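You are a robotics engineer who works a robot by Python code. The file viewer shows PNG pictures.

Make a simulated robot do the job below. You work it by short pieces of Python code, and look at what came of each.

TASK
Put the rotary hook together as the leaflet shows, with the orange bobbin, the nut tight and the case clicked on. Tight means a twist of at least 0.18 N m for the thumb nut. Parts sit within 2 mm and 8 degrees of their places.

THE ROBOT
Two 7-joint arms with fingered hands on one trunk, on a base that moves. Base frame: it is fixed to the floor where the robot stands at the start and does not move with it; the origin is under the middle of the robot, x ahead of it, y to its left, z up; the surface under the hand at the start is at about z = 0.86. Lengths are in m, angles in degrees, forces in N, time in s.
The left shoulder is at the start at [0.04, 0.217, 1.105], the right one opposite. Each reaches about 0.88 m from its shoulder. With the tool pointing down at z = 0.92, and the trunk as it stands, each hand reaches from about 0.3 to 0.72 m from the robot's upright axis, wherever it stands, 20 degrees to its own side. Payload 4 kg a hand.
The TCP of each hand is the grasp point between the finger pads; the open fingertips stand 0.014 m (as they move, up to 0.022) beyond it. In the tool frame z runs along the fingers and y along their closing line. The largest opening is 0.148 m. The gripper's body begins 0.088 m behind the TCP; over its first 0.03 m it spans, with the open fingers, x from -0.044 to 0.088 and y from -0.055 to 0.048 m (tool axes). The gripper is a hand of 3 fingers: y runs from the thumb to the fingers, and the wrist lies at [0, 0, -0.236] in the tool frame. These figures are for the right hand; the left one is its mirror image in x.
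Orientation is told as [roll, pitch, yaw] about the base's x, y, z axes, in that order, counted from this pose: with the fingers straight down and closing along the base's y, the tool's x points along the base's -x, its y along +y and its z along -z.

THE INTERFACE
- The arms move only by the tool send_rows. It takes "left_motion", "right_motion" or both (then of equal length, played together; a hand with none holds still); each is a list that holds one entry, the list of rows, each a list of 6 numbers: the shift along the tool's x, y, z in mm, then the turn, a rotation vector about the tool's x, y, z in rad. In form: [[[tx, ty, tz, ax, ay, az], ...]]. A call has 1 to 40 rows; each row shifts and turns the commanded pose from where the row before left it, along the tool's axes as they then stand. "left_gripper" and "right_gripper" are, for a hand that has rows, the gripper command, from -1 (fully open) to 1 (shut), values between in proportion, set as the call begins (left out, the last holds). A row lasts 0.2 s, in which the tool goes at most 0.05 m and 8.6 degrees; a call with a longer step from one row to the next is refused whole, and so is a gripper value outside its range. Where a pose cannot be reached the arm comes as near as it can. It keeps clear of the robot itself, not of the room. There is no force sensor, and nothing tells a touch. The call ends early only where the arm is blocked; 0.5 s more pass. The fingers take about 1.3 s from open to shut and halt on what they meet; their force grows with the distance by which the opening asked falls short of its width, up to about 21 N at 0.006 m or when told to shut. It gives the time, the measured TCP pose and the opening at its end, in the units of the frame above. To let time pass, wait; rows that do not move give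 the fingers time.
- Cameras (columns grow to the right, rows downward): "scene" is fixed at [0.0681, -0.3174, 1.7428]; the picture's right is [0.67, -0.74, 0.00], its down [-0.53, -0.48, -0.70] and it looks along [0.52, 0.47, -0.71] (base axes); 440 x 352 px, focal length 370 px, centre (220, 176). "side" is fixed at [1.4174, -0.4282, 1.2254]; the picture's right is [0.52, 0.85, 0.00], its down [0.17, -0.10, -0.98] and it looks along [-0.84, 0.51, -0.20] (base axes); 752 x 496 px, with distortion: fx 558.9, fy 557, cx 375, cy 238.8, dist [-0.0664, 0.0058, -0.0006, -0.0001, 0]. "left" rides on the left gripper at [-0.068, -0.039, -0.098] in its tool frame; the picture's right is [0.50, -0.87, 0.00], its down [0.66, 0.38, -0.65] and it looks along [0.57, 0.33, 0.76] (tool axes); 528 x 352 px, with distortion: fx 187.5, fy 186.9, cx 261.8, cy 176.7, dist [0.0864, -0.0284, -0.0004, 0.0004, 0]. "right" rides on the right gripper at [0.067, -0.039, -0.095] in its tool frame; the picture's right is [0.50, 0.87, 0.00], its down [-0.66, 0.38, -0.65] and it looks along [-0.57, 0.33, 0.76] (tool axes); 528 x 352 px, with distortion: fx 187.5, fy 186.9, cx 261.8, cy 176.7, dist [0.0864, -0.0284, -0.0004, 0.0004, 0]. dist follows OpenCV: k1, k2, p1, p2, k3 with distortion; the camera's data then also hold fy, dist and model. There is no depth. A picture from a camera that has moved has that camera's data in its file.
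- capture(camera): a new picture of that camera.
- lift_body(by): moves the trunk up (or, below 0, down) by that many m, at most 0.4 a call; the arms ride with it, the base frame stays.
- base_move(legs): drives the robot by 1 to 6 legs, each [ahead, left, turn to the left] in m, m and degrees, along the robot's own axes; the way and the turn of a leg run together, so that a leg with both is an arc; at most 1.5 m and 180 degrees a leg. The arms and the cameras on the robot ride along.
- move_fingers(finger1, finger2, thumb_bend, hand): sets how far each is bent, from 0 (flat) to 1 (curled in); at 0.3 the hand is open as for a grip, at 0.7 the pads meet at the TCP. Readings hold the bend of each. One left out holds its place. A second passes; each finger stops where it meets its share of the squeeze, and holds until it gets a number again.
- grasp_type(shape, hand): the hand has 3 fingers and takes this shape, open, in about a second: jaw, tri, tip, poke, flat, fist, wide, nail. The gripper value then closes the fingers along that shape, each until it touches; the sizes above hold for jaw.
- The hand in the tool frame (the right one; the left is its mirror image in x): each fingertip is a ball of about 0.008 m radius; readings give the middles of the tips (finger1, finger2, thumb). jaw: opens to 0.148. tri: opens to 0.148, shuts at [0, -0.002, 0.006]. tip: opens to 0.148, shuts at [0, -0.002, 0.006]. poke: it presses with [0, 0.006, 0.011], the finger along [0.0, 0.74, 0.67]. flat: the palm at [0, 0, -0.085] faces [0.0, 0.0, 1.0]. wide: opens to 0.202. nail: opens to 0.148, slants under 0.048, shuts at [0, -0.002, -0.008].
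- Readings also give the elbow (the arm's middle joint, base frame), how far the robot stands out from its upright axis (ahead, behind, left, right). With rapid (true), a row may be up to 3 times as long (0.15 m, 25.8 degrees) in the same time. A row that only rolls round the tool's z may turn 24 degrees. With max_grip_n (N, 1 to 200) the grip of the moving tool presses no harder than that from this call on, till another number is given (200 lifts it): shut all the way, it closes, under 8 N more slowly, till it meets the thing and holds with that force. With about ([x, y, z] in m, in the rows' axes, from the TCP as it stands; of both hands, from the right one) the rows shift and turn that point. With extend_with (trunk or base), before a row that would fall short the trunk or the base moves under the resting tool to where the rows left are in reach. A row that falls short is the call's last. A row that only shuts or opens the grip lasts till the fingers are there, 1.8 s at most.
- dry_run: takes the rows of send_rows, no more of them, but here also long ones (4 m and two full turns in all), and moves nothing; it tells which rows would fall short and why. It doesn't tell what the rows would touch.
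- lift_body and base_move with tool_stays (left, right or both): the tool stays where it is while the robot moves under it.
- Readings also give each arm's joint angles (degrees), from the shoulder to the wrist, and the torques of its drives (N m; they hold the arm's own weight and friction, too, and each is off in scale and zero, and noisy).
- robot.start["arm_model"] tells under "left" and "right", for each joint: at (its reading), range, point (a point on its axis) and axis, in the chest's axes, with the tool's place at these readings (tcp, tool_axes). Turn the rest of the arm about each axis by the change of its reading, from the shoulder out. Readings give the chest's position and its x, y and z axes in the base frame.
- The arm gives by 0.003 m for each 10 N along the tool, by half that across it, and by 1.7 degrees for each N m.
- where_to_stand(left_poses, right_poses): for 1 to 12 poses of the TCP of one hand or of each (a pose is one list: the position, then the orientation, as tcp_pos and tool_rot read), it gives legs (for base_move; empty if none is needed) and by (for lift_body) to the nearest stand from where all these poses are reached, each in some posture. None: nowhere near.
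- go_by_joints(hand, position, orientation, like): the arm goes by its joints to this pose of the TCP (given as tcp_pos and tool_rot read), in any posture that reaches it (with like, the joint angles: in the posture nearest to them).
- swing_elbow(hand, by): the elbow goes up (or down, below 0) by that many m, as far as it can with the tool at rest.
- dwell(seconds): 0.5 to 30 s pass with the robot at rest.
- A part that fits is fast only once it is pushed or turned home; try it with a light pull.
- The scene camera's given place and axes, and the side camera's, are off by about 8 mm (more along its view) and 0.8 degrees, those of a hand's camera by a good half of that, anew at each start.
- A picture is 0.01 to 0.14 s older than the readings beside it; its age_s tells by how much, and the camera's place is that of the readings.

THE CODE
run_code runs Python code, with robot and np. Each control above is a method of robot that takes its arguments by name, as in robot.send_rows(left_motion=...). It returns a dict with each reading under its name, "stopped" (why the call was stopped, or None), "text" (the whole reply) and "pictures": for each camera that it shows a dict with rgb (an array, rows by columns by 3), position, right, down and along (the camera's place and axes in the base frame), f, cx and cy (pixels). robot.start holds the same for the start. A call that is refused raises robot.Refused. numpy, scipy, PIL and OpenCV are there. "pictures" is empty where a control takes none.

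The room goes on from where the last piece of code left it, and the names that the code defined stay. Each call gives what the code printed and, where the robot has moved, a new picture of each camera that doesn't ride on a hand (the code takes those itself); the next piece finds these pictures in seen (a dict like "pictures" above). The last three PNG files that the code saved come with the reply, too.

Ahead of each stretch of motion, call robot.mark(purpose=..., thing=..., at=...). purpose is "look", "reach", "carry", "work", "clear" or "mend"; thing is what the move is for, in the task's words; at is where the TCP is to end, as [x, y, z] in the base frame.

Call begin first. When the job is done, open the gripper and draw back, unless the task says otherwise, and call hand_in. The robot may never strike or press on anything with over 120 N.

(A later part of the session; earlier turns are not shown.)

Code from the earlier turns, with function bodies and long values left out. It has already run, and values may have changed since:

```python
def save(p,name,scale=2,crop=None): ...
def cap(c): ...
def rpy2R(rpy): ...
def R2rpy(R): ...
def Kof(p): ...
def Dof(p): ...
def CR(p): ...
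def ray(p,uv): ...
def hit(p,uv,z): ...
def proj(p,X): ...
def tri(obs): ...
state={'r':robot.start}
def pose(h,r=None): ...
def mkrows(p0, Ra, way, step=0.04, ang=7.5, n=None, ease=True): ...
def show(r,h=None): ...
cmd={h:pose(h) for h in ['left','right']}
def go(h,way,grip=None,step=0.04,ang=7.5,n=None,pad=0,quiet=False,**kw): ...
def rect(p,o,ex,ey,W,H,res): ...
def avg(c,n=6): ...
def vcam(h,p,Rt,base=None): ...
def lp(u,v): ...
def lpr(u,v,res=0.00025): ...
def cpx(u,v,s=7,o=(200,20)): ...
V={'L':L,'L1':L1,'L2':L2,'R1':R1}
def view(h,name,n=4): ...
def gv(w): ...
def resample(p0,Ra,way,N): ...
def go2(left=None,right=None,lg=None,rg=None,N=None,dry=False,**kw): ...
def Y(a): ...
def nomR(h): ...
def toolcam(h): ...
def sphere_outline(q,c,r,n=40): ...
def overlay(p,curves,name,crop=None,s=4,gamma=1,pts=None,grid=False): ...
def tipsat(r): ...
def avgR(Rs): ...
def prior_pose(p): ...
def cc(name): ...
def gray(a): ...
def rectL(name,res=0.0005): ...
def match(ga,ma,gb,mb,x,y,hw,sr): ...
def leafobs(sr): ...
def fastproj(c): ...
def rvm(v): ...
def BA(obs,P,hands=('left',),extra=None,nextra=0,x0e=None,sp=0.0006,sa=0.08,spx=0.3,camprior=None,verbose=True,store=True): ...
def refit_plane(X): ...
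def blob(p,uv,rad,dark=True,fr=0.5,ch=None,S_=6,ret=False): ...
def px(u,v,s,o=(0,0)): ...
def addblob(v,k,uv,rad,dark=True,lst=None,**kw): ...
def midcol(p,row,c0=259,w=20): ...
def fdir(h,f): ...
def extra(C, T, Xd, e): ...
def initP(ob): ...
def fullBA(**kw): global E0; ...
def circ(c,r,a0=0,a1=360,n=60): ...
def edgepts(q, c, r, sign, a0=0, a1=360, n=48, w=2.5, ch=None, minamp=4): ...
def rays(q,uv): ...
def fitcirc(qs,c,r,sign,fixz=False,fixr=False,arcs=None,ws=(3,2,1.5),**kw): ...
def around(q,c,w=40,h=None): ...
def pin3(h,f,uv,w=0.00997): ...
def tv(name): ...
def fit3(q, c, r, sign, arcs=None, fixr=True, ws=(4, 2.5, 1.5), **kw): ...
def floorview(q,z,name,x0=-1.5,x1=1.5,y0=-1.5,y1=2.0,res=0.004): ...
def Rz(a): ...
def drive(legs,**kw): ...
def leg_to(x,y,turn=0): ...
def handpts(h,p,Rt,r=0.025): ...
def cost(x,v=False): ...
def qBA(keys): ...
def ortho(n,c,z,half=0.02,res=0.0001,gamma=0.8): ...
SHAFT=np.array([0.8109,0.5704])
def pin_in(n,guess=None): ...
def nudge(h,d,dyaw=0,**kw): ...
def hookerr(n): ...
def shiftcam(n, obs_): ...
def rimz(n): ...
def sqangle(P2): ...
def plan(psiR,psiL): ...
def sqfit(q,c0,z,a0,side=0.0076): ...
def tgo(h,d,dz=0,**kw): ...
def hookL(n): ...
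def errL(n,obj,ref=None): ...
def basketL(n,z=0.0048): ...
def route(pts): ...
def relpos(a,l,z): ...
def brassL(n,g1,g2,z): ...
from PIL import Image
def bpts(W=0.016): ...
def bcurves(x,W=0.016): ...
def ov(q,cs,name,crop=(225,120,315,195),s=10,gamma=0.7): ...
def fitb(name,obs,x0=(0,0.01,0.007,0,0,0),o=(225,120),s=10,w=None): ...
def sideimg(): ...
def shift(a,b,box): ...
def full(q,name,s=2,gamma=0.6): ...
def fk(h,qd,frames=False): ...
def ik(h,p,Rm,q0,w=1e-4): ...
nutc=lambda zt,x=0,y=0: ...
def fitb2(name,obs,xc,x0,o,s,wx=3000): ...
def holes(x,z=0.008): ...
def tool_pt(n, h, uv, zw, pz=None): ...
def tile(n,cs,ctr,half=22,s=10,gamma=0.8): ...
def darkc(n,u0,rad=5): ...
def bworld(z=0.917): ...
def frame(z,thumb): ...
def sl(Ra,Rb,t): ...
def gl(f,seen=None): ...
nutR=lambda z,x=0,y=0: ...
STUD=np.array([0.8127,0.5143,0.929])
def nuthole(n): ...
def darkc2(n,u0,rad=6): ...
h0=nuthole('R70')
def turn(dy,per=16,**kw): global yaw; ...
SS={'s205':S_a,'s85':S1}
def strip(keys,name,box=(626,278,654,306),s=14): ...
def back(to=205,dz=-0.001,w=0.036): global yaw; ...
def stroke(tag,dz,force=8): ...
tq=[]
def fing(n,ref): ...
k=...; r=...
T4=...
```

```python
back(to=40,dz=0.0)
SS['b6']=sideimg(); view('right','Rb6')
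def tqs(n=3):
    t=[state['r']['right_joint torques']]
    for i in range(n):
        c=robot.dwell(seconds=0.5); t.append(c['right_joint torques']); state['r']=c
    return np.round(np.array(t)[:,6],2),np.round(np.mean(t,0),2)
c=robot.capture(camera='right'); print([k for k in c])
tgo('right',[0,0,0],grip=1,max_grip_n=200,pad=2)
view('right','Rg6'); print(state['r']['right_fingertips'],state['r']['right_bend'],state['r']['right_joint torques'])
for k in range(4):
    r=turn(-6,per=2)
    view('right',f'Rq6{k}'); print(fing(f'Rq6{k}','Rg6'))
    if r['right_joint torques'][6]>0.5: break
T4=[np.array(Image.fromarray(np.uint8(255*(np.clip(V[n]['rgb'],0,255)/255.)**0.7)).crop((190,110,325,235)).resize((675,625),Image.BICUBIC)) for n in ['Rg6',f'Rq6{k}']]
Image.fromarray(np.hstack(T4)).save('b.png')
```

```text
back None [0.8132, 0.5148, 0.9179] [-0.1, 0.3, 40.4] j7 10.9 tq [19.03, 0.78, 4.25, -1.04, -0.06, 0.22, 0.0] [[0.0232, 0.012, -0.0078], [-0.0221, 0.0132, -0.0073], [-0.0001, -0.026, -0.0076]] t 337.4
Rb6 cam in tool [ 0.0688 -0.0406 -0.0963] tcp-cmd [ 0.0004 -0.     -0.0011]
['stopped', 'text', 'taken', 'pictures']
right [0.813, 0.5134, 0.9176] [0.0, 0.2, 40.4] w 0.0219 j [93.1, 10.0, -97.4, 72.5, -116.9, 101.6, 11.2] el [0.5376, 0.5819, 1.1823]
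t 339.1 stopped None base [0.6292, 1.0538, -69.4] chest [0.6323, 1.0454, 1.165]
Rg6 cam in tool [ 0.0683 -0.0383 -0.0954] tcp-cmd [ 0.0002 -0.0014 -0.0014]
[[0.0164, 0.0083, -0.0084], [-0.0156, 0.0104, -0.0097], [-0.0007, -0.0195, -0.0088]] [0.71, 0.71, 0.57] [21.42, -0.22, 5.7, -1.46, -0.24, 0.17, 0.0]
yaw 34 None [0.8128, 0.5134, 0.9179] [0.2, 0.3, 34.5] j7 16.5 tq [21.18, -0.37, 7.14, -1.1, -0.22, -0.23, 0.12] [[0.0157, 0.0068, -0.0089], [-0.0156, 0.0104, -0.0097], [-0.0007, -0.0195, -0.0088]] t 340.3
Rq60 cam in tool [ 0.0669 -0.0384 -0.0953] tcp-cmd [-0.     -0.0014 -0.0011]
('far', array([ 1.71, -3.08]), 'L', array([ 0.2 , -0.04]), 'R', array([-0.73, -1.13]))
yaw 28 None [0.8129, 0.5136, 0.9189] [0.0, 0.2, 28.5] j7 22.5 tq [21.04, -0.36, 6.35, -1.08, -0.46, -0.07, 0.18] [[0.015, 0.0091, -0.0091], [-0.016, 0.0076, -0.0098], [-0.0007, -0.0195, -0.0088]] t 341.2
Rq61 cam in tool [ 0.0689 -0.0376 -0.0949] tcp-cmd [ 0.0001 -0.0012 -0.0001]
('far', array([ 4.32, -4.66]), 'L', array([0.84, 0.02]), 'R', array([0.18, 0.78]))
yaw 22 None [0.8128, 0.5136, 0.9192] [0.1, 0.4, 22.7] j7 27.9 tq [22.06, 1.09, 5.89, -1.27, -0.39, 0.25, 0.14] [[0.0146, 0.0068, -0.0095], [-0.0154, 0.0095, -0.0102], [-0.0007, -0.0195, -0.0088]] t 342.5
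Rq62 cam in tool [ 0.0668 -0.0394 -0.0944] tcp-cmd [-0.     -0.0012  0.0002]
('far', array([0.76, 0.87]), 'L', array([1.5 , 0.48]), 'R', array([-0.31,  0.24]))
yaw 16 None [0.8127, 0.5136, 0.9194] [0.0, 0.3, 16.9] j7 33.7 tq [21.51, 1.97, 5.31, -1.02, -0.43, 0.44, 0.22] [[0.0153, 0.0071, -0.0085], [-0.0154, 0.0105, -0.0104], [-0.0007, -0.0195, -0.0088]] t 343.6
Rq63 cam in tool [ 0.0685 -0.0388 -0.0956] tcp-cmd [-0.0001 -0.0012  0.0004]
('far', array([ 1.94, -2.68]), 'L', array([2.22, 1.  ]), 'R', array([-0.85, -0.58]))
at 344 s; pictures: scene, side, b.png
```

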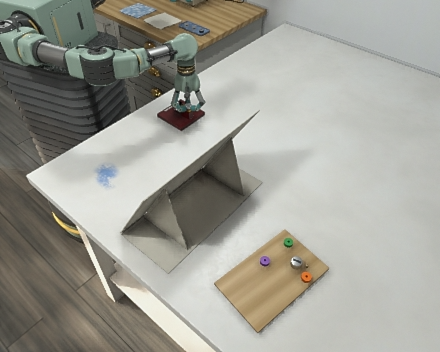

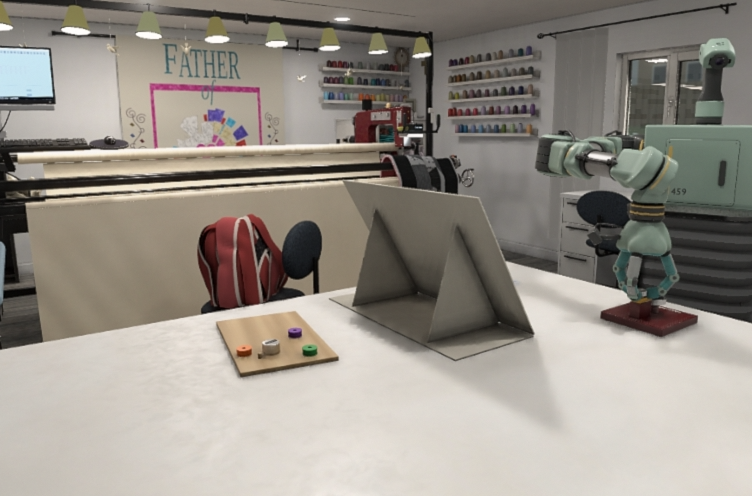

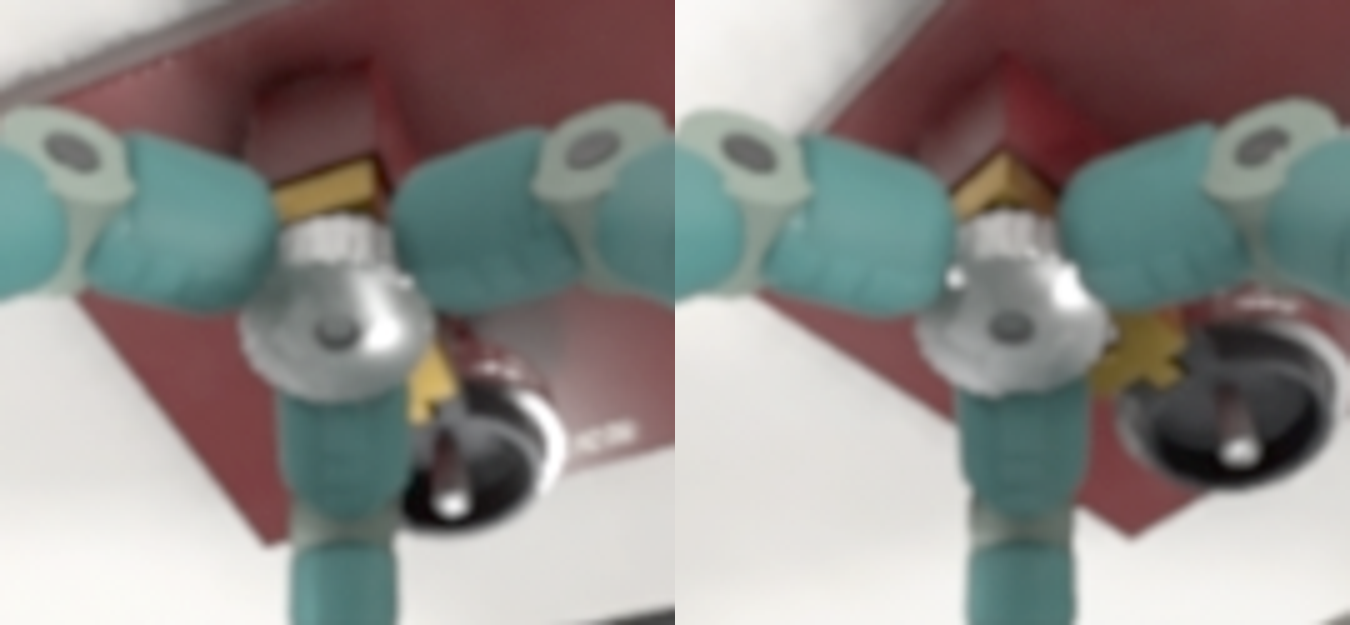

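```python
for k in range(4,12):
    r=turn(-6,per=2)
    view('right',f'Rq6{k}')
    if r['right_joint torques'][6]>0.42: break
print(tqs(3))
T4=[np.array(Image.fromarray(np.uint8(255*(np.clip(V[n]['rgb'],0,255)/255.)**0.7)).crop((225,140,290,215)).resize((390,450),Image.BICUBIC)) for n in [f'Rq6{j}' for j in range(max(0,k-7),k+1)]]
Image.fromarray(np.vstack([np.hstack(T4[:4]),np.hstack(T4[4:])])).save('b.png')
```

```text
yaw 10 None [0.813, 0.5136, 0.9191] [0.1, 0.2, 11.0] j7 39.3 tq [20.73, 0.78, 5.85, -1.99, -0.34, 0.6, 0.31] [[0.0147, 0.0075, -0.0101], [-0.0152, 0.0099, -0.0087], [-0.0007, -0.0195, -0.0088]] t 344.5
Rq64 cam in tool [ 0.0687 -0.0384 -0.0961] tcp-cmd [ 0.0002 -0.0012  0.0001]
yaw 4 None [0.813, 0.5136, 0.9191] [0.1, 0.3, 5.0] j7 45.0 tq [21.39, 1.07, 5.8, -1.44, -0.67, -0.02, 0.23] [[0.0147, 0.0075, -0.0101], [-0.0154, 0.0105, -0.0093], [-0.0007, -0.0195, -0.0088]] t 345.4
Rq65 cam in tool [ 0.0688 -0.0387 -0.0961] tcp-cmd [ 0.0002 -0.0012  0.0001]
yaw -2 None [0.8115, 0.5148, 0.9185] [-0.1, 0.1, -1.2] j7 51.3 tq [20.4, 0.35, 6.04, -0.87, -0.68, -0.49, 0.24] [[0.0138, 0.0072, -0.0103], [-0.0154, 0.0105, -0.0093], [-0.0007, -0.0195, -0.0088]] t 346.4
Rq66 cam in tool [ 0.068  -0.0397 -0.0963] tcp-cmd [-0.0013 -0.     -0.0005]
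yaw -8 None [0.8118, 0.5155, 0.9201] [0.0, 0.3, -7.3] j7 56.8 tq [20.87, 1.13, 5.36, -2.24, -1.14, -0.33, 0.31] [[0.0117, 0.01, -0.0103], [-0.0137, 0.0097, -0.0103], [0.0006, -0.0189, -0.0085]] t 347.5
Rq67 cam in tool [ 0.0679 -0.0392 -0.0959] tcp-cmd [-0.001   0.0007  0.0011]
yaw -14 None [0.8132, 0.5133, 0.9198] [-0.1, 0.5, -13.6] j7 62.6 tq [19.71, 0.42, 5.09, -0.12, 0.11, 0.67, 0.13] [[0.015, 0.0103, -0.0106], [-0.018, 0.0004, -0.0109], [0.0, -0.0173, -0.009]] t 348.7
Rq68 cam in tool [ 0.0672 -0.0405 -0.0956] tcp-cmd [ 0.0004 -0.0015  0.0008]
yaw -20 None [0.8141, 0.513, 0.9208] [-0.3, 0.3, -19.5] j7 68.3 tq [17.6, 1.5, 3.93, 0.07, 0.2, 1.45, 0.01] [[0.0169, 0.0066, -0.0082], [-0.0157, 0.0028, -0.01], [0.0, -0.0173, -0.009]] t 349.7
Rq69 cam in tool [ 0.0677 -0.0396 -0.095 ] tcp-cmd [ 0.0013 -0.0018  0.0018]
yaw -26 None [0.8128, 0.5131, 0.9197] [-0.4, 0.0, -25.8] j7 74.6 tq [17.59, 1.96, 4.09, 0.14, 0.67, 1.52, 0.02] [[0.0195, 0.0061, -0.0091], [-0.0152, 0.0059, -0.0107], [-0.0004, -0.0178, -0.0095]] t 350.7
Rq610 cam in tool [ 0.0649 -0.0403 -0.0969] tcp-cmd [-0.     -0.0017  0.0007]
yaw -32 None [0.8142, 0.5107, 0.9189] [-0.3, -0.1, -31.6] j7 79.2 tq [18.07, -0.36, 4.06, 0.77, 0.86, 1.71, 0.1] [[0.0198, 0.0049, -0.0092], [-0.014, 0.007, -0.0103], [-0.0003, -0.0158, -0.0102]] t 351.6
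Rq611 cam in tool [ 0.0681 -0.0392 -0.0985] tcp-cmd [ 0.0014 -0.0041 -0.0001]
(array([ 0.1 ,  0.03, -0.02, -0.02]), array([17.87,  0.03,  4.28,  0.85,  0.96,  1.44,  0.02]))
at 353 s; pictures: scene, side, b.png
```

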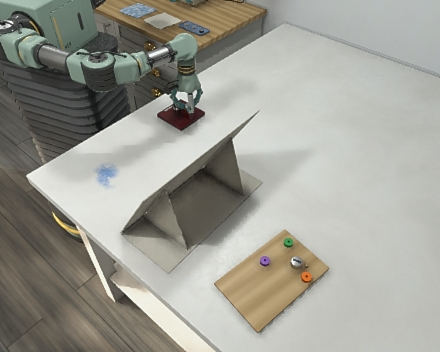

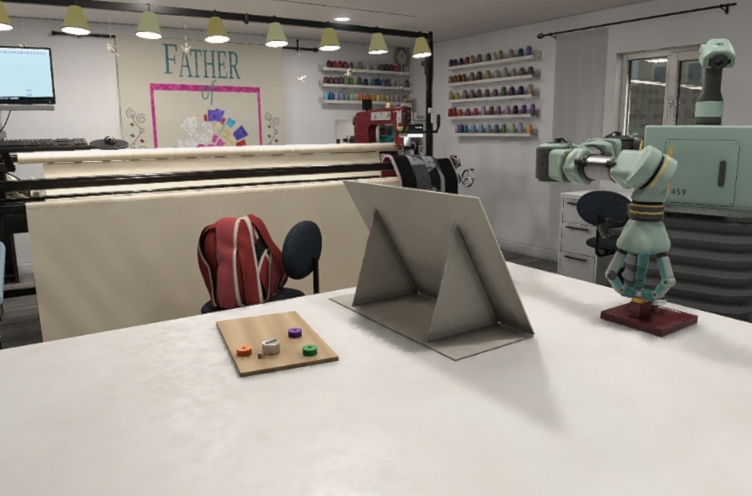

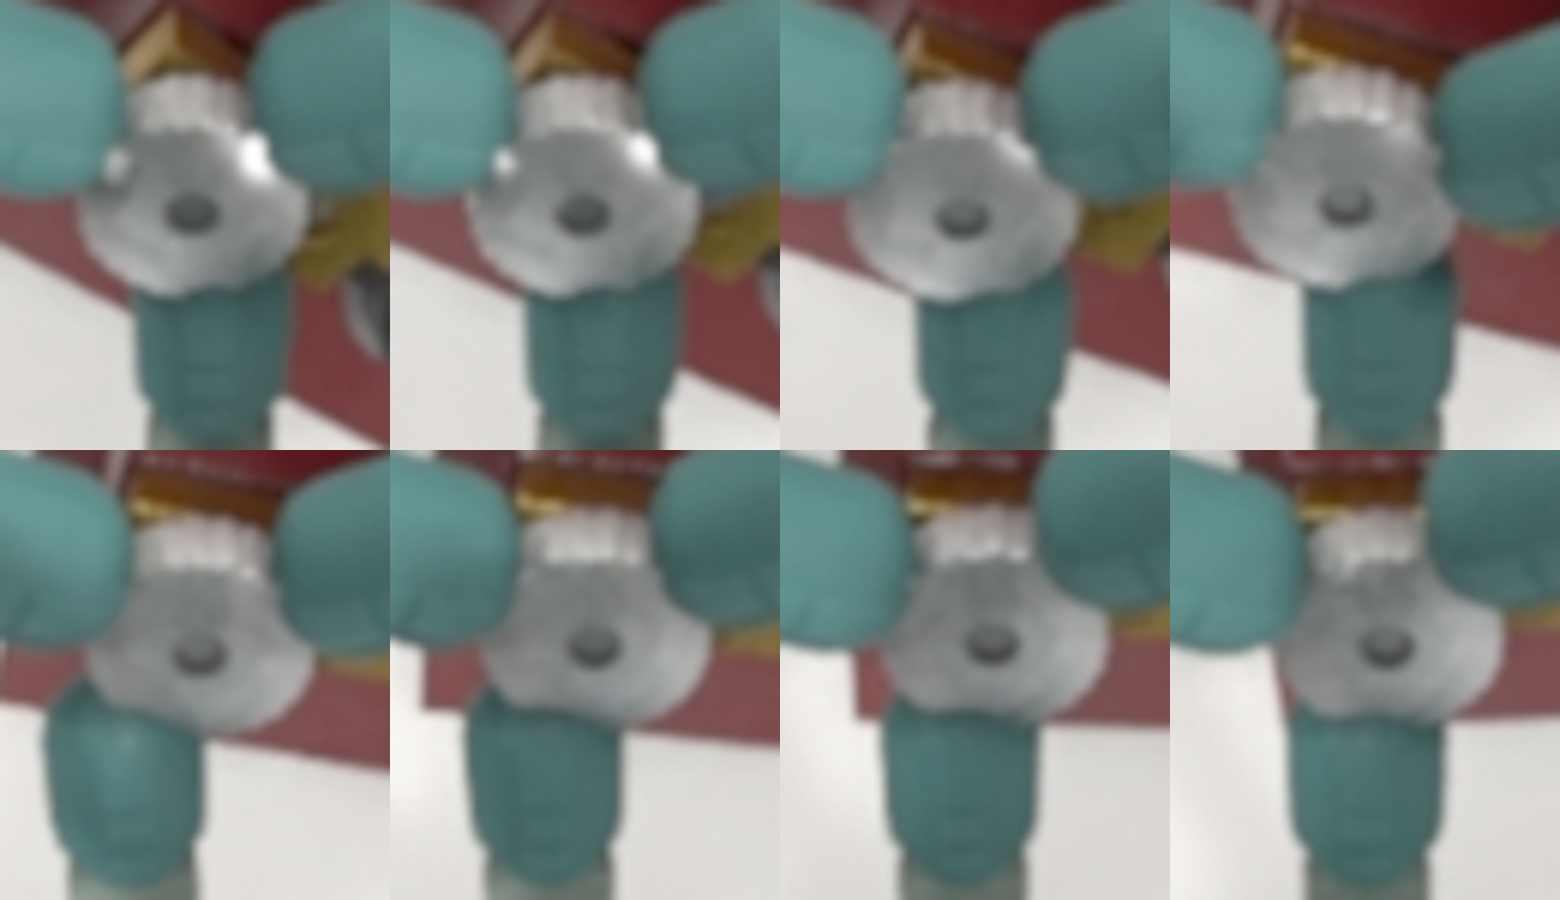

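```python
tgo('right',[0,0,0],grip=gv(0.04))
p=cmd['right'][0].copy(); p[2]=0.957
yaw=0.
go('right',[(p,Y(yaw))],step=0.012)
r=robot.grasp_type(shape='jaw',hand='right'); state['r']=r
yaw=62.
go('right',[(p,Y(yaw))],grip=gv(0.04),ang=9.0 if False else 8,pad=1)
p=p.copy(); p[2]=0.9335
go('right',[(p,Y(yaw))],step=0.008,pad=1)
r=state['r']; print(r['right_fingertips'],r['right_joint torques'])
view('right','Rb7'); ov(tv('Rb7'),nutR(r['right_tcp_pos'][2]-0.9315),'a.png',crop=(195,105,320,215),s=8,gamma=0.9)
SS['b7']=sideimg(); strip(['b5','b6','b7'],'c.png',box=(620,272,660,306),s=12)
```

```text
right [0.812, 0.5132, 0.9185] [-0.4, 0.1, -31.4] w 0.0401 j [88.9, 10.2, -89.4, 72.5, -127.0, 109.6, 79.4] el [0.5394, 0.5804, 1.1572]
t 355.4 stopped None base [0.6293, 1.0538, -69.4] chest [0.6321, 1.0452, 1.1639]
right [0.8131, 0.5145, 0.9556] [-0.3, 0.4, 0.7] w 0.0404 j [95.1, 10.1, -93.1, 72.3, -120.1, 108.9, 47.5] el [0.5373, 0.583, 1.195]
t 356.8 stopped None base [0.6293, 1.0538, -69.4] chest [0.6321, 1.0452, 1.1639]
right [0.8135, 0.5146, 0.9555] [0.4, 0.4, 62.3] w 0.0366 j [98.6, 9.5, -99.6, 71.9, -111.9, 103.0, -12.1] el [0.5412, 0.5879, 1.2139]
t 360.0 stopped None base [0.6293, 1.0538, -69.4] chest [0.6322, 1.0451, 1.1639]
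right [0.8121, 0.5133, 0.9326] [0.5, 0.4, 62.3] w 0.0405 j [96.3, 9.6, -100.0, 72.1, -112.8, 100.9, -10.9] el [0.5412, 0.5848, 1.1983]
t 361.1 stopped None base [0.6293, 1.0538, -69.4] chest [0.6321, 1.0452, 1.1639]
[[0.0244, 0.0144, 0.0055], [-0.0234, 0.0143, 0.0067], [0.0007, -0.0288, 0.0063]] [18.2, 0.21, 4.8, -1.94, -0.13, 0.11, -0.03]
Rb7 cam in tool [ 0.0673 -0.0382 -0.0965] tcp-cmd [-0.0007 -0.0015 -0.0009]
at 361 s; pictures: scene, side, a.png, c.png
```

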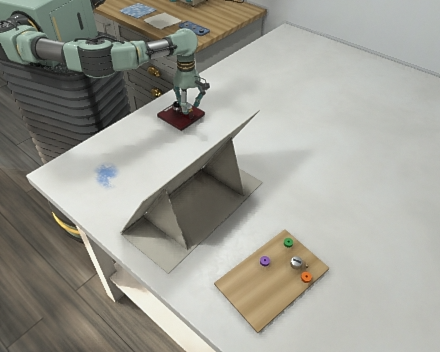

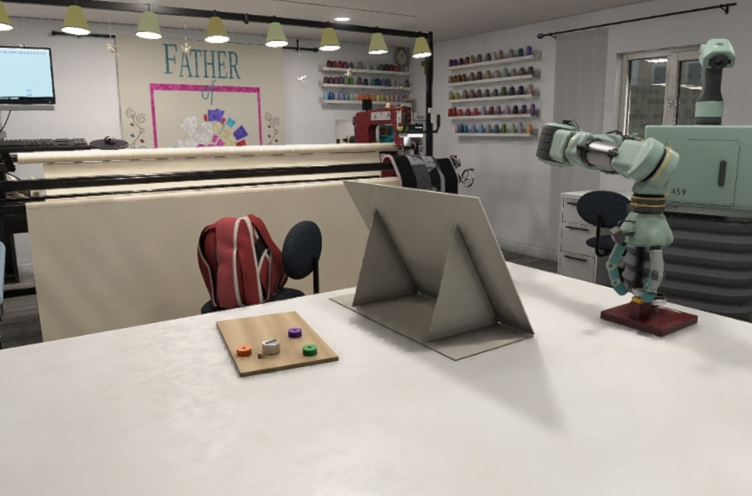

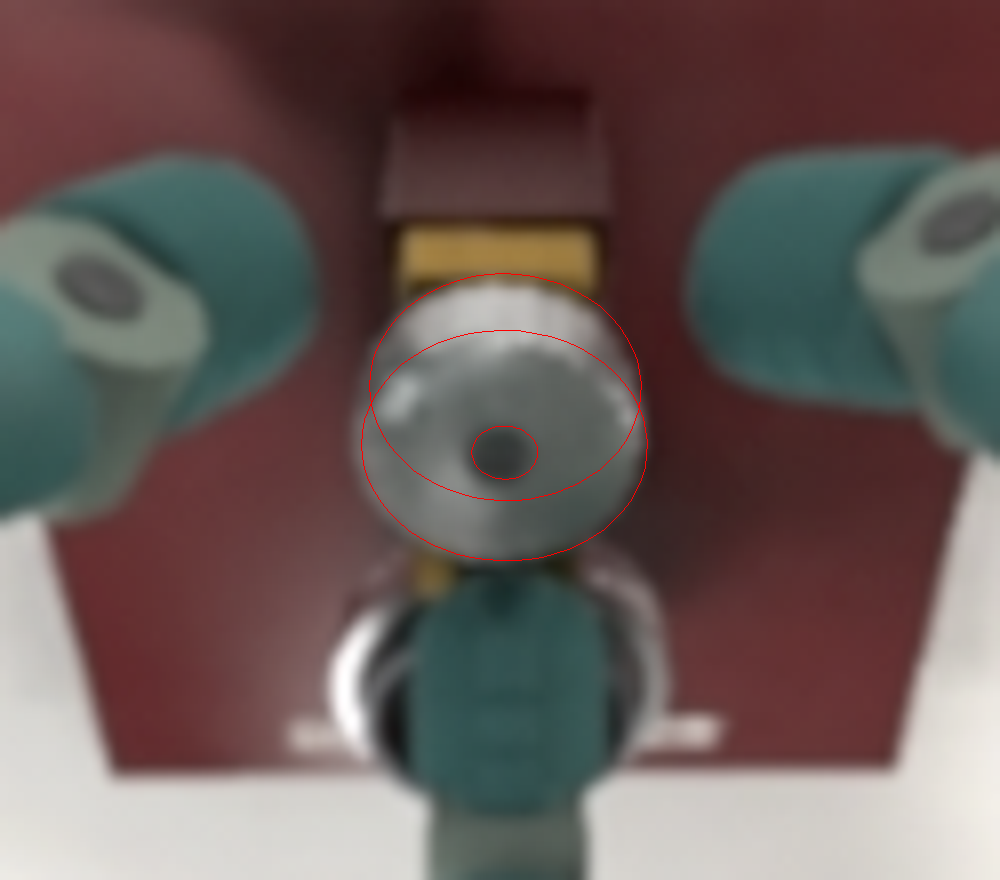

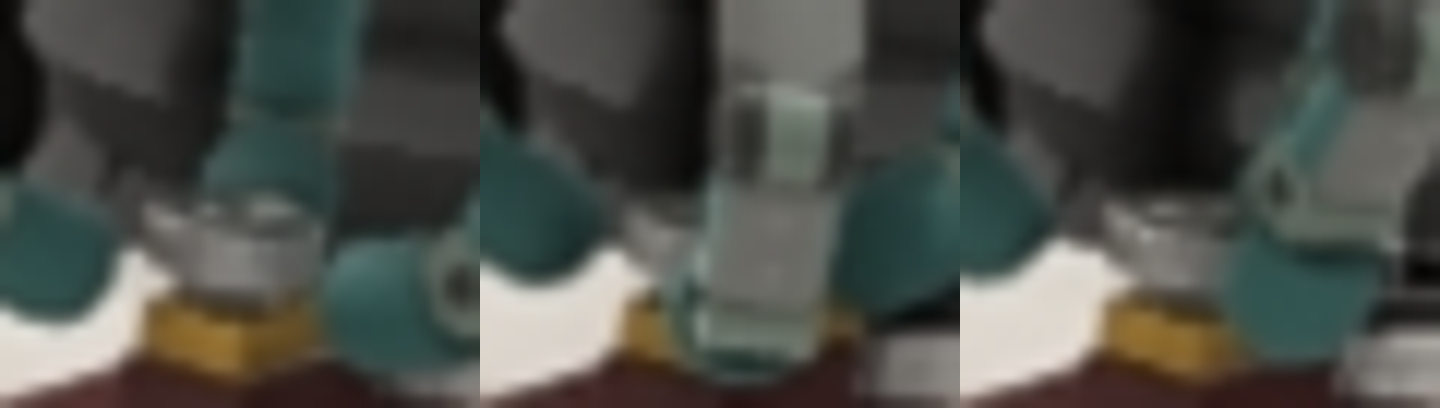

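```python
tgo('right',[0,0,0],grip=1,max_grip_n=200,pad=2)
view('right','Rg7'); print(state['r']['right_fingertips'],state['r']['right_bend'],state['r']['right_joint torques'])
hist=[]
for k in range(10):
    r=turn(-5,per=2.5)
    view('right',f'Rq7{k}'); hist.append(r['right_joint torques'][6])
    if hist[-1]>0.46 or (k>=3 and hist[-1]<max(hist)-0.17): break
print(hist)
ks=['Rg7']+[f'Rq7{j}' for j in range(k+1)]; ks=ks[:1]+ks[-7:] if len(ks)>8 else ks
T4=[np.array(Image.fromarray(np.uint8(255*(np.clip(V[n]['rgb'],0,255)/255.)**0.7)).crop((225,125,290,200)).resize((390,450),Image.BICUBIC)) for n in ks]
while len(T4)<8: T4.append(T4[0]*0)
Image.fromarray(np.vstack([np.hstack(T4[:4]),np.hstack(T4[4:])])).save('b.png')
```

```text
right [0.8133, 0.5147, 0.9327] [0.4, 0.4, 62.1] w 0.0224 j [96.3, 9.6, -100.0, 72.3, -112.9, 100.8, -10.6] el [0.5406, 0.5827, 1.1992]
t 362.8 stopped None base [0.6292, 1.0538, -69.4] chest [0.632, 1.0451, 1.1639]
Rg7 cam in tool [ 0.0681 -0.039  -0.0963] tcp-cmd [ 0.0005 -0.0001 -0.0008]
[[0.0144, 0.0095, 0.0061], [-0.0153, 0.0098, 0.0052], [0.0001, -0.0182, 0.0055]] [0.65, 0.65, 0.64] [18.25, 0.62, 4.81, -0.47, 0.12, 0.29, 0.01]
yaw 57.0 None [0.8134, 0.5147, 0.9327] [0.1, 0.3, 57.3] j7 -5.7 tq [18.82, -0.43, 4.4, -1.53, -0.16, 0.02, 0.04] [[0.0166, 0.0087, 0.0044], [-0.0137, 0.0091, 0.005], [0.0001, -0.0182, 0.0055]] t 363.8
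Rq70 cam in tool [ 0.0684 -0.0376 -0.097 ] tcp-cmd [ 0.0006 -0.0001 -0.0008]
yaw 52.0 None [0.8136, 0.5145, 0.9326] [0.1, 0.4, 52.5] j7 -1.3 tq [18.72, 0.32, 4.46, -1.75, -0.39, 0.16, 0.0] [[0.0155, 0.0074, 0.0048], [-0.0154, 0.0099, 0.0049], [0.0001, -0.0182, 0.0055]] t 364.8
Rq71 cam in tool [ 0.0698 -0.0395 -0.098 ] tcp-cmd [ 0.0008 -0.0003 -0.0009]
yaw 47.0 None [0.8136, 0.5145, 0.9326] [-0.1, 0.6, 47.6] j7 4.1 tq [18.6, 0.79, 5.01, -0.76, 0.03, 0.5, 0.11] [[0.0155, 0.0074, 0.0048], [-0.0148, 0.0113, 0.0053], [0.0, -0.0173, 0.0059]] t 365.8
Rq72 cam in tool [ 0.0693 -0.0397 -0.095 ] tcp-cmd [ 0.0008 -0.0003 -0.0009]
yaw 42.0 None [0.8135, 0.5142, 0.9326] [0.0, 0.1, 42.8] j7 8.0 tq [19.14, 1.54, 4.98, -1.35, 0.03, 0.65, 0.39] [[0.0152, 0.008, 0.0038], [-0.0148, 0.0113, 0.0053], [0.0, -0.0173, 0.0059]] t 366.6
Rq73 cam in tool [ 0.068  -0.0386 -0.0977] tcp-cmd [ 0.0007 -0.0006 -0.0009]
yaw 37.0 None [0.8135, 0.5142, 0.9325] [0.0, 0.2, 37.9] j7 12.6 tq [17.78, -0.14, 4.39, -0.79, 0.36, 0.81, 0.39] [[0.015, 0.0073, 0.0054], [-0.0148, 0.0113, 0.0053], [0.0, -0.0173, 0.0059]] t 367.4
Rq74 cam in tool [ 0.0686 -0.0389 -0.0965] tcp-cmd [ 0.0007 -0.0006 -0.001 ]
yaw 32.0 None [0.8134, 0.5143, 0.9325] [-0.1, 0.3, 32.9] j7 17.5 tq [18.15, -0.45, 4.28, -1.13, 0.42, 0.74, 0.41] [[0.015, 0.0085, 0.005], [-0.014, 0.0099, 0.0044], [0.0, -0.0173, 0.0059]] t 368.4
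Rq75 cam in tool [ 0.0685 -0.0395 -0.0959] tcp-cmd [ 0.0006 -0.0005 -0.001 ]
yaw 27.0 None [0.8129, 0.5132, 0.9319] [0.2, 0.4, 28.2] j7 21.7 tq [18.17, -0.4, 4.84, -1.11, 0.28, 0.65, 0.43] [[0.0147, 0.0095, 0.0048], [-0.015, 0.01, 0.0039], [0.0, -0.0173, 0.0059]] t 369.2
Rq76 cam in tool [ 0.0674 -0.04   -0.0967] tcp-cmd [ 0.0001 -0.0016 -0.0016]
yaw 22.0 None [0.8173, 0.5117, 0.9326] [-0.4, 0.2, 22.5] j7 27.7 tq [17.64, 3.95, 2.71, -0.03, 0.57, 2.52, -0.04] [[-0.0115, 0.0066, -0.0074], [-0.0093, -0.0068, -0.002], [-0.0002, -0.0121, 0.0034]] t 370.2
Rq77 cam in tool [ 0.0679 -0.0375 -0.0964] tcp-cmd [ 0.0045 -0.0031 -0.0009]
[0.04, 0.0, 0.11, 0.39, 0.39, 0.41, 0.43, -0.04]
at 370 s; pictures: scene, side, b.png
```

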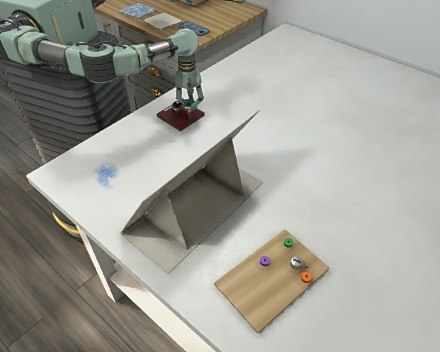

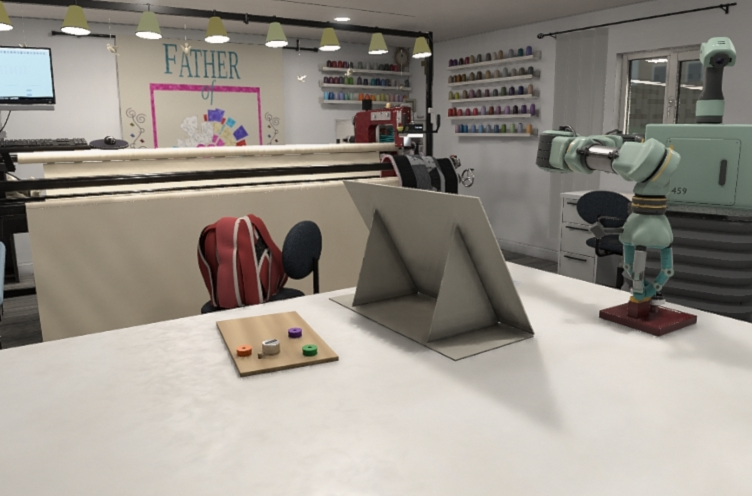

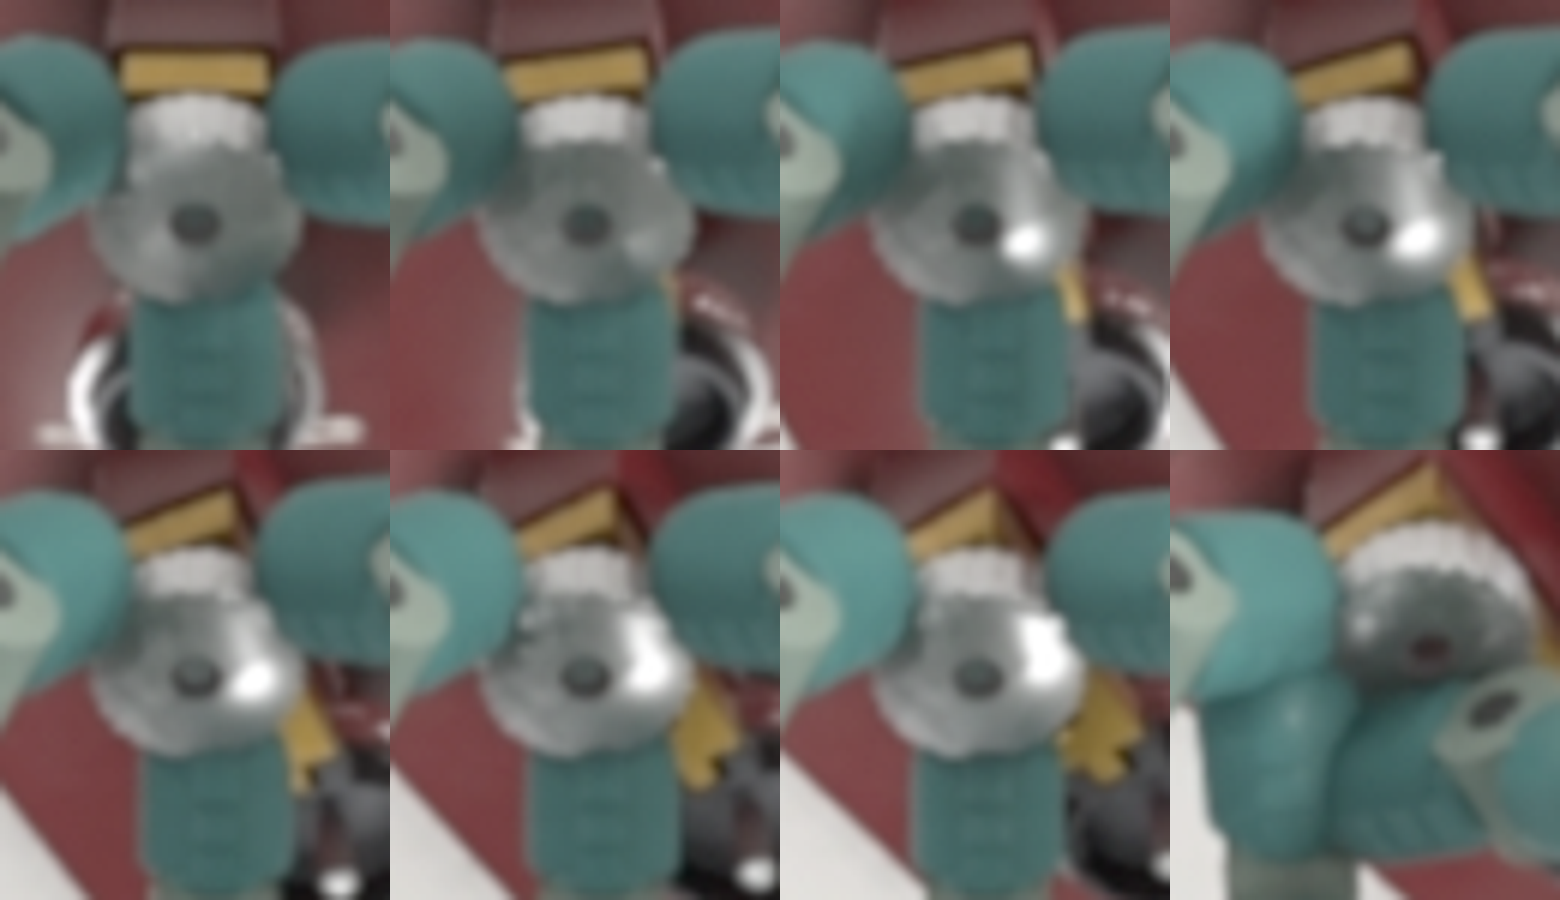

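```python
from scipy.ndimage import map_coordinates
def knurl(n,ztop,c0):
    q=tv(n); hc=darkc2(n,c0); c=hit(q,hc,ztop)
    a=np.radians(np.arange(-30-36,-30+36.1,1.0))
    out=0
    for dz in (0.003,0.0045,0.006,0.007):
        Pts=np.c_[c[0]+0.013*np.cos(a),c[1]+0.013*np.sin(a),0*a+ztop+dz]
        uv=proj(q,Pts); out=out+map_coordinates(np.float32(q['rgb']).mean(2),[uv[:,1],uv[:,0]],order=3)
    from scipy.ndimage import gaussian_filter1d as gf
    out=out/4; return (out-gf(out,5))/gf(out,5)
rows_=[]
seq=[(n,0.001,(257.5,162)) for n in ['Rg7']+[f'Rq7{j}' for j in range(7)]]+[(n,-0.0135,(257,175)) for n in ['Rg6']+[f'Rq6{j}' for j in range(12)]]
for n,zt,c0 in seq:
    k_=knurl(n,zt,c0); rows_.append(k_)
    ang=np.arange(len(k_)); res=[]
    for N in (24,30,32,36,40):
        F=(k_*np.hanning(len(k_))*np.exp(-1j*np.radians(ang)*N)).sum()
        res.append((N,round(abs(F),2),round(-np.degrees(np.angle(F))/N%(360/N),1)))
    print(n,res)
M=np.array(rows_); Image.fromarray(np.uint8(np.clip(128+M*1500,0,255))).resize((M.shape[1]*12,M.shape[0]*36),Image.NEAREST).save('a.png')
```

```text
Rg7 [(24, np.float64(0.19), np.float64(2.4)), (30, np.float64(0.17), np.float64(10.0)), (32, np.float64(0.09), np.float64(0.9)), (36, np.float64(0.01), np.float64(8.3)), (40, np.float64(0.02), np.float64(6.1))]
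Rq70 [(24, np.float64(0.18), np.float64(12.6)), (30, np.float64(0.3), np.float64(5.8)), (32, np.float64(0.17), np.float64(7.8)), (36, np.float64(0.03), np.float64(5.8)), (40, np.float64(0.04), np.float64(1.2))]
Rq71 [(24, np.float64(0.31), np.float64(6.3)), (30, np.float64(0.28), np.float64(2.4)), (32, np.float64(0.16), np.float64(5.1)), (36, np.float64(0.06), np.float64(2.2)), (40, np.float64(0.05), np.float64(6.0))]
Rq72 [(24, np.float64(0.39), np.float64(3.0)), (30, np.float64(0.22), np.float64(11.5)), (32, np.float64(0.09), np.float64(3.0)), (36, np.float64(0.06), np.float64(9.9)), (40, np.float64(0.01), np.float64(6.2))]
Rq73 [(24, np.float64(0.22), np.float64(1.7)), (30, np.float64(0.18), np.float64(9.2)), (32, np.float64(0.1), np.float64(9.8)), (36, np.float64(0.08), np.float64(0.6)), (40, np.float64(0.02), np.float64(5.1))]
Rq74 [(24, np.float64(0.1), np.float64(10.1)), (30, np.float64(0.11), np.float64(4.9)), (32, np.float64(0.08), np.float64(6.3)), (36, np.float64(0.06), np.float64(6.6)), (40, np.float64(0.08), np.float64(0.0))]
Rq75 [(24, np.float64(0.27), np.float64(9.7)), (30, np.float64(0.23), np.float64(5.6)), (32, np.float64(0.13), np.float64(7.9)), (36, np.float64(0.09), np.float64(5.9)), (40, np.float64(0.11), np.float64(0.2))]
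Rq76 [(24, np.float64(0.43), np.float64(8.6)), (30, np.float64(0.23), np.float64(4.7)), (32, np.float64(0.13), np.float64(7.5)), (36, np.float64(0.06), np.float64(4.2)), (40, np.float64(0.05), np.float64(7.9))]
Rg6 [(24, np.float64(0.4), np.float64(8.9)), (30, np.float64(0.52), np.float64(3.6)), (32, np.float64(0.36), np.float64(6.0)), (36, np.float64(0.13), np.float64(0.5)), (40, np.float64(0.12), np.float64(5.1))]
Rq60 [(24, np.float64(0.53), np.float64(1.1)), (30, np.float64(0.58), np.float64(9.4)), (32, np.float64(0.36), np.float64(11.2)), (36, np.float64(0.07), np.float64(3.2)), (40, np.float64(0.08), np.float64(6.5))]
Rq61 [(24, np.float64(0.34), np.float64(9.3)), (30, np.float64(0.39), np.float64(4.9)), (32, np.float64(0.27), np.float64(7.1)), (36, np.float64(0.03), np.float64(8.9)), (40, np.float64(0.06), np.float64(0.9))]
Rq62 [(24, np.float64(0.58), np.float64(4.5)), (30, np.float64(0.57), np.float64(0.3)), (32, np.float64(0.33), np.float64(3.0)), (36, np.float64(0.08), np.float64(9.0)), (40, np.float64(0.04), np.float64(2.6))]
Rq63 [(24, np.float64(0.66), np.float64(13.0)), (30, np.float64(0.55), np.float64(7.3)), (32, np.float64(0.34), np.float64(9.4)), (36, np.float64(0.01), np.float64(6.2)), (40, np.float64(0.07), np.float64(2.7))]
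Rq64 [(24, np.float64(0.57), np.float64(9.3)), (30, np.float64(0.38), np.float64(3.7)), (32, np.float64(0.25), np.float64(6.1)), (36, np.float64(0.03), np.float64(1.3)), (40, np.float64(0.1), np.float64(8.2))]
Rq65 [(24, np.float64(0.45), np.float64(5.1)), (30, np.float64(0.45), np.float64(0.5)), (32, np.float64(0.29), np.float64(3.0)), (36, np.float64(0.04), np.float64(9.2)), (40, np.float64(0.06), np.float64(4.4))]
Rq66 [(24, np.float64(0.7), np.float64(13.9)), (30, np.float64(0.47), np.float64(8.0)), (32, np.float64(0.3), np.float64(10.0)), (36, np.float64(0.03), np.float64(1.9)), (40, np.float64(0.05), np.float64(3.9))]
Rq67 [(24, np.float64(0.53), np.float64(8.2)), (30, np.float64(0.5), np.float64(3.3)), (32, np.float64(0.35), np.float64(5.8)), (36, np.float64(0.13), np.float64(0.3)), (40, np.float64(0.08), np.float64(5.1))]
Rq68 [(24, np.float64(0.29), np.float64(3.3)), (30, np.float64(0.35), np.float64(10.6)), (32, np.float64(0.22), np.float64(0.9)), (36, np.float64(0.05), np.float64(4.3)), (40, np.float64(0.07), np.float64(8.1))]
Rq69 [(24, np.float64(0.5), np.float64(12.6)), (30, np.float64(0.27), np.float64(6.3)), (32, np.float64(0.14), np.float64(8.2)), (36, np.float64(0.02), np.float64(2.2)), (40, np.float64(0.01), np.float64(8.7))]
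Rq610 [(24, np.float64(0.57), np.float64(6.2)), (30, np.float64(0.3), np.float64(0.9)), (32, np.float64(0.18), np.float64(2.6)), (36, np.float64(0.06), np.float64(4.9)), (40, np.float64(0.04), np.float64(3.3))]
Rq611 [(24, np.float64(0.24), np.float64(2.8)), (30, np.float64(0.14), np.float64(4.9)), (32, np.float64(0.2), np.float64(7.3)), (36, np.float64(0.14), np.float64(1.4)), (40, np.float64(0.08), np.float64(7.1))]
at 370 s; pictures: a.png
```

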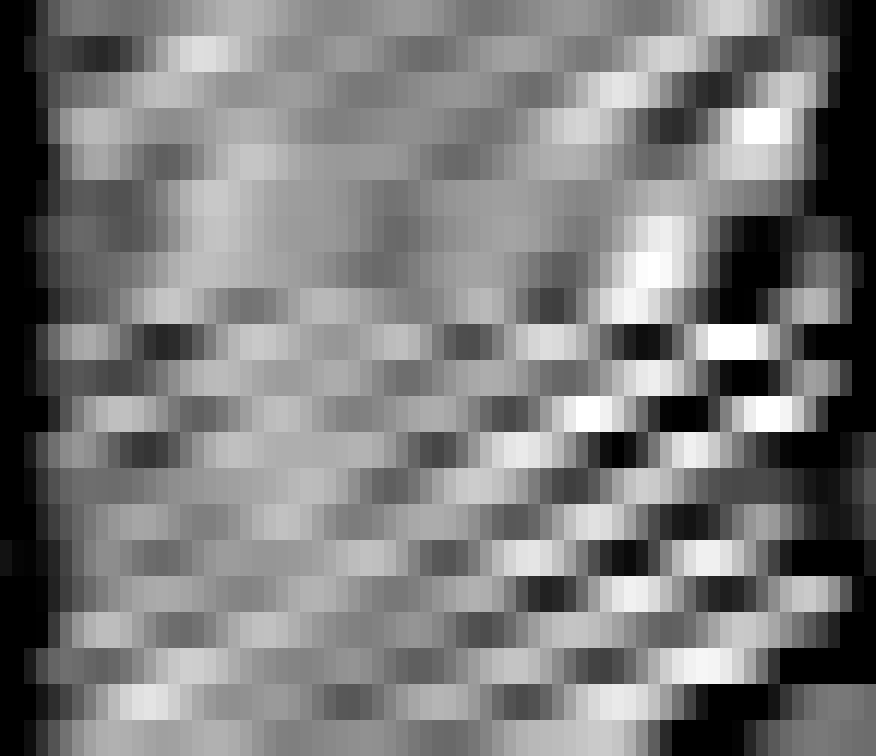

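```python
robot.mark(purpose='clear',thing='thumb nut',at=[0.813,0.515,0.99])
p=cmd['right'][0].copy()
go('right',[(p+[0,0,0.004],Y(yaw)),(p+[0,0,0.012],Y(yaw)),(p+[0,0.0,0.05],Y(45))],grip=gv(0.06),step=0.008,max_grip_n=5)
r=state['r']; print(r['right_fingertips'])
view('right','R80')
plate=np.array([[0.8724,0.6216,0.878],[0.7449,0.6162,0.878]])
ov(cc('R80'),bworld()+[circ(np.r_[SHAFT[:2],0.9135],0.016),circ(np.r_[STUD[:2],0.9315],0.013),plate],'a.png',crop=(170,60,350,210),s=6,gamma=0.8)
S1=sideimg()
print('plate shift',shift(SS['b1'],S1,(596,305,625,335)),shift(SS['b1'],S1,(665,305,703,340)))
Image.fromarray(np.hstack([np.array(Image.fromarray(np.uint8(np.clip(s_,0,255))).crop((595,275,705,340)).resize((770,455),Image.BICUBIC)) for s_ in (SS['b1'],S1)])).save('c.png')
```

```text
right [0.8124, 0.5144, 0.9825] [0.2, 0.4, 45.4] w 0.0594 j [99.8, 9.6, -97.0, 71.6, -113.7, 107.0, 2.7] el [0.5411, 0.5873, 1.2235]
t 372.4 stopped None base [0.6293, 1.0538, -69.4] chest [0.6321, 1.046, 1.1669]
[[0.0328, 0.019, 0.0059], [-0.033, 0.0188, 0.006], [-0.0003, -0.038, 0.0062]]
R80 cam in tool [ 0.0666 -0.0394 -0.0976] tcp-cmd [-0.0004 -0.0004 -0.001 ]
plate shift [-1.74 -0.75] [-1.21 -0.22]
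at 372 s; pictures: scene, side, a.png, c.png
```

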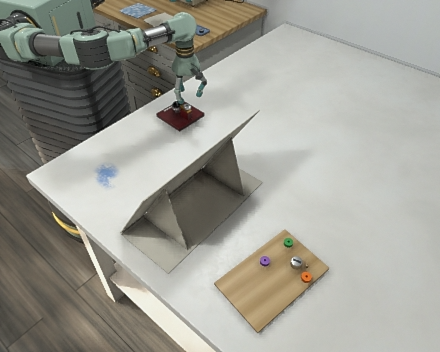

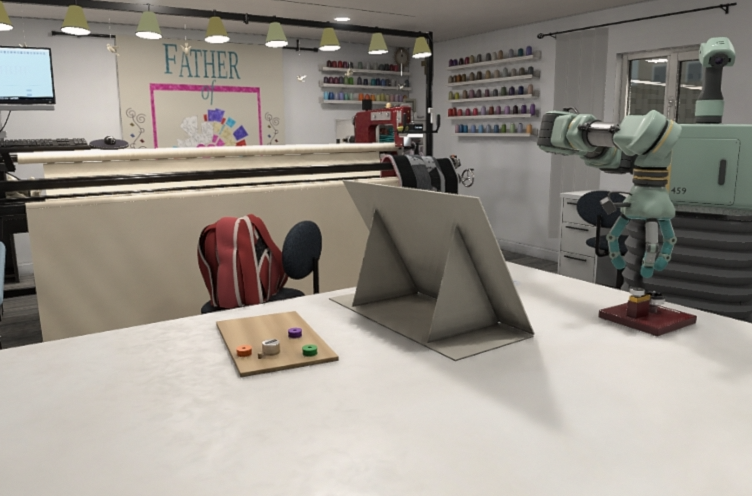

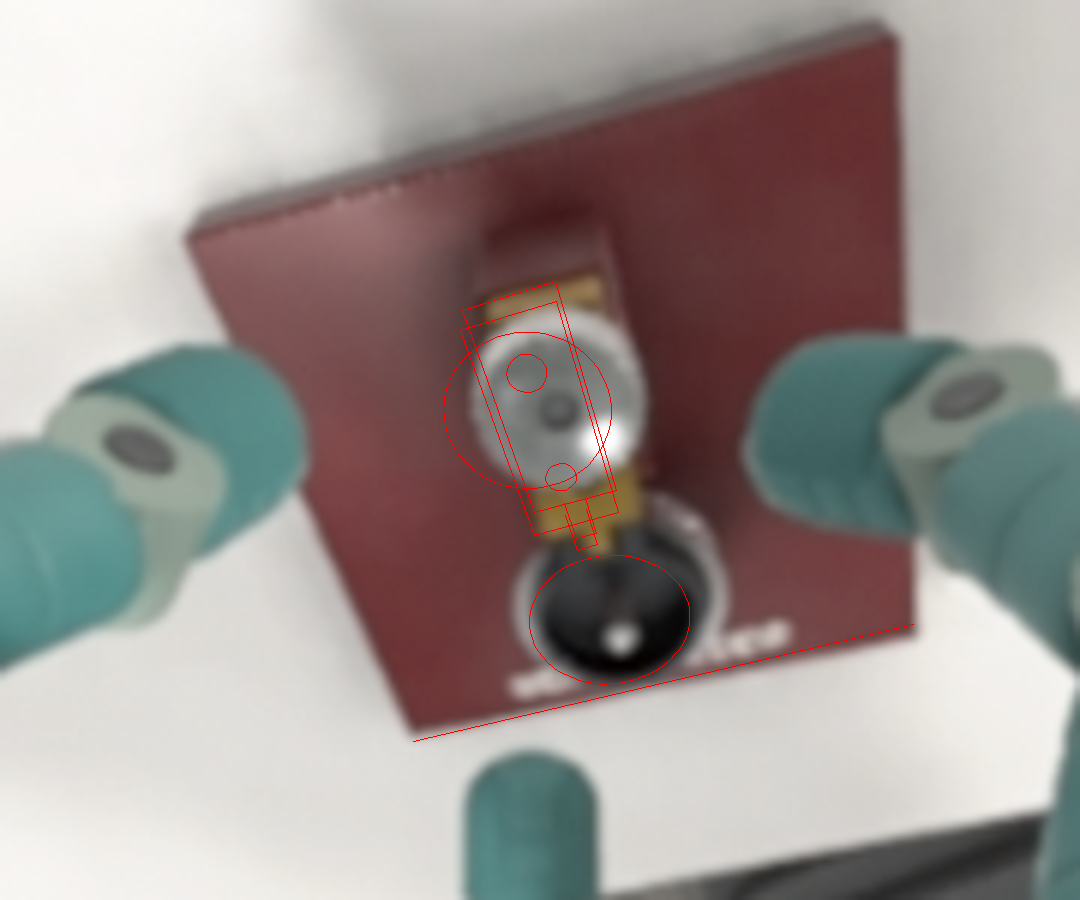

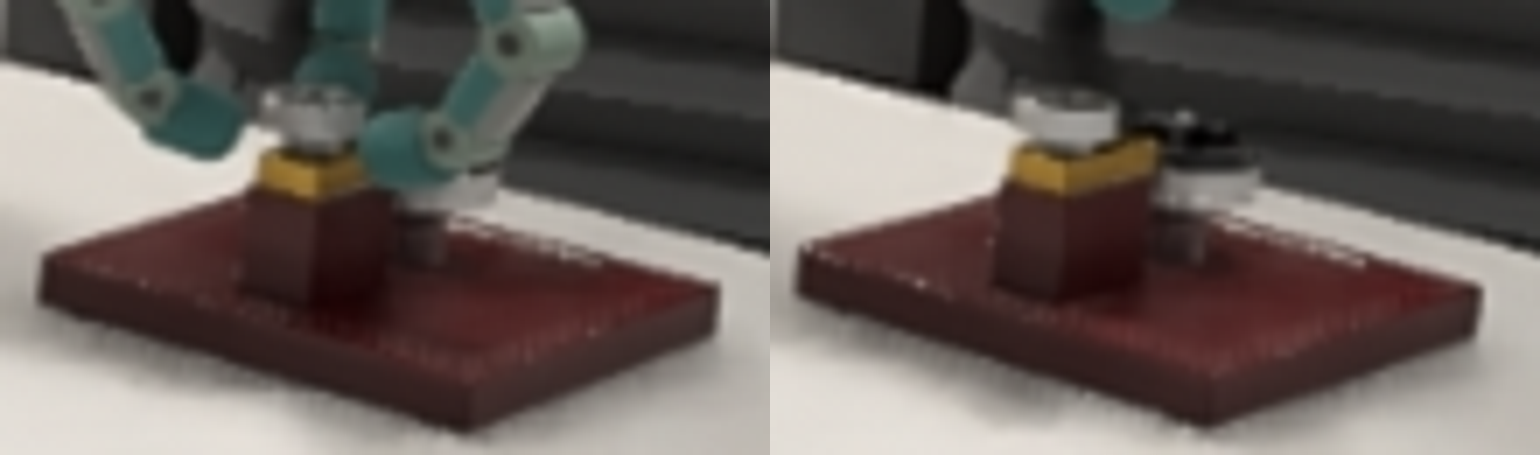

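```python
q=cc('R80'); f=lambda uv,z: hit(q,px(*uv,6,(170,60)),z)
c1=f((413,735),0.878); c2=f((916,632),0.878); c3=f((187,237),0.878); c4=f((897,38),0.878)
nutw=f((558,411),0.9315); postw=f((621,638),0.9195)
print(c1,c2,c3,c4,nutw,postw)
az=lambda d: np.degrees(np.arctan2(d[1],d[0]))
print(az(c1-c2),az(c3-c4),az(c1-c3)-90,az(c2-c4)-90,az(postw-nutw)-90,np.linalg.norm((postw-nutw)[:2]))
T_=[tile(n,[],[0.58,-0.145,0.88],half=24,s=10,gamma=0.8) for n in ['R48','L72','L68','R7','R31','L47']]
Image.fromarray(np.vstack([np.hstack(T_[:3]),np.hstack(T_[3:])])).save('a.png')
Image.fromarray(np.uint8(np.clip(S1,0,255))).crop((230,330,290,370)).resize((960,640),Image.BICUBIC).save('b.png')
```

```text
[0.8717 0.6196 0.878 ] [0.7442 0.6187 0.878 ] [0.871  0.4913 0.878 ] [0.7436 0.4917 0.878 ] [0.808  0.515  0.9315] [0.8088 0.5703 0.9195]
0.38727123351905257 -0.16948158858626747 -0.3087990336214119 -0.28699035058919264 -0.8717837304602938 0.055266547222567915
at 372 s; pictures: a.png, b.png
```

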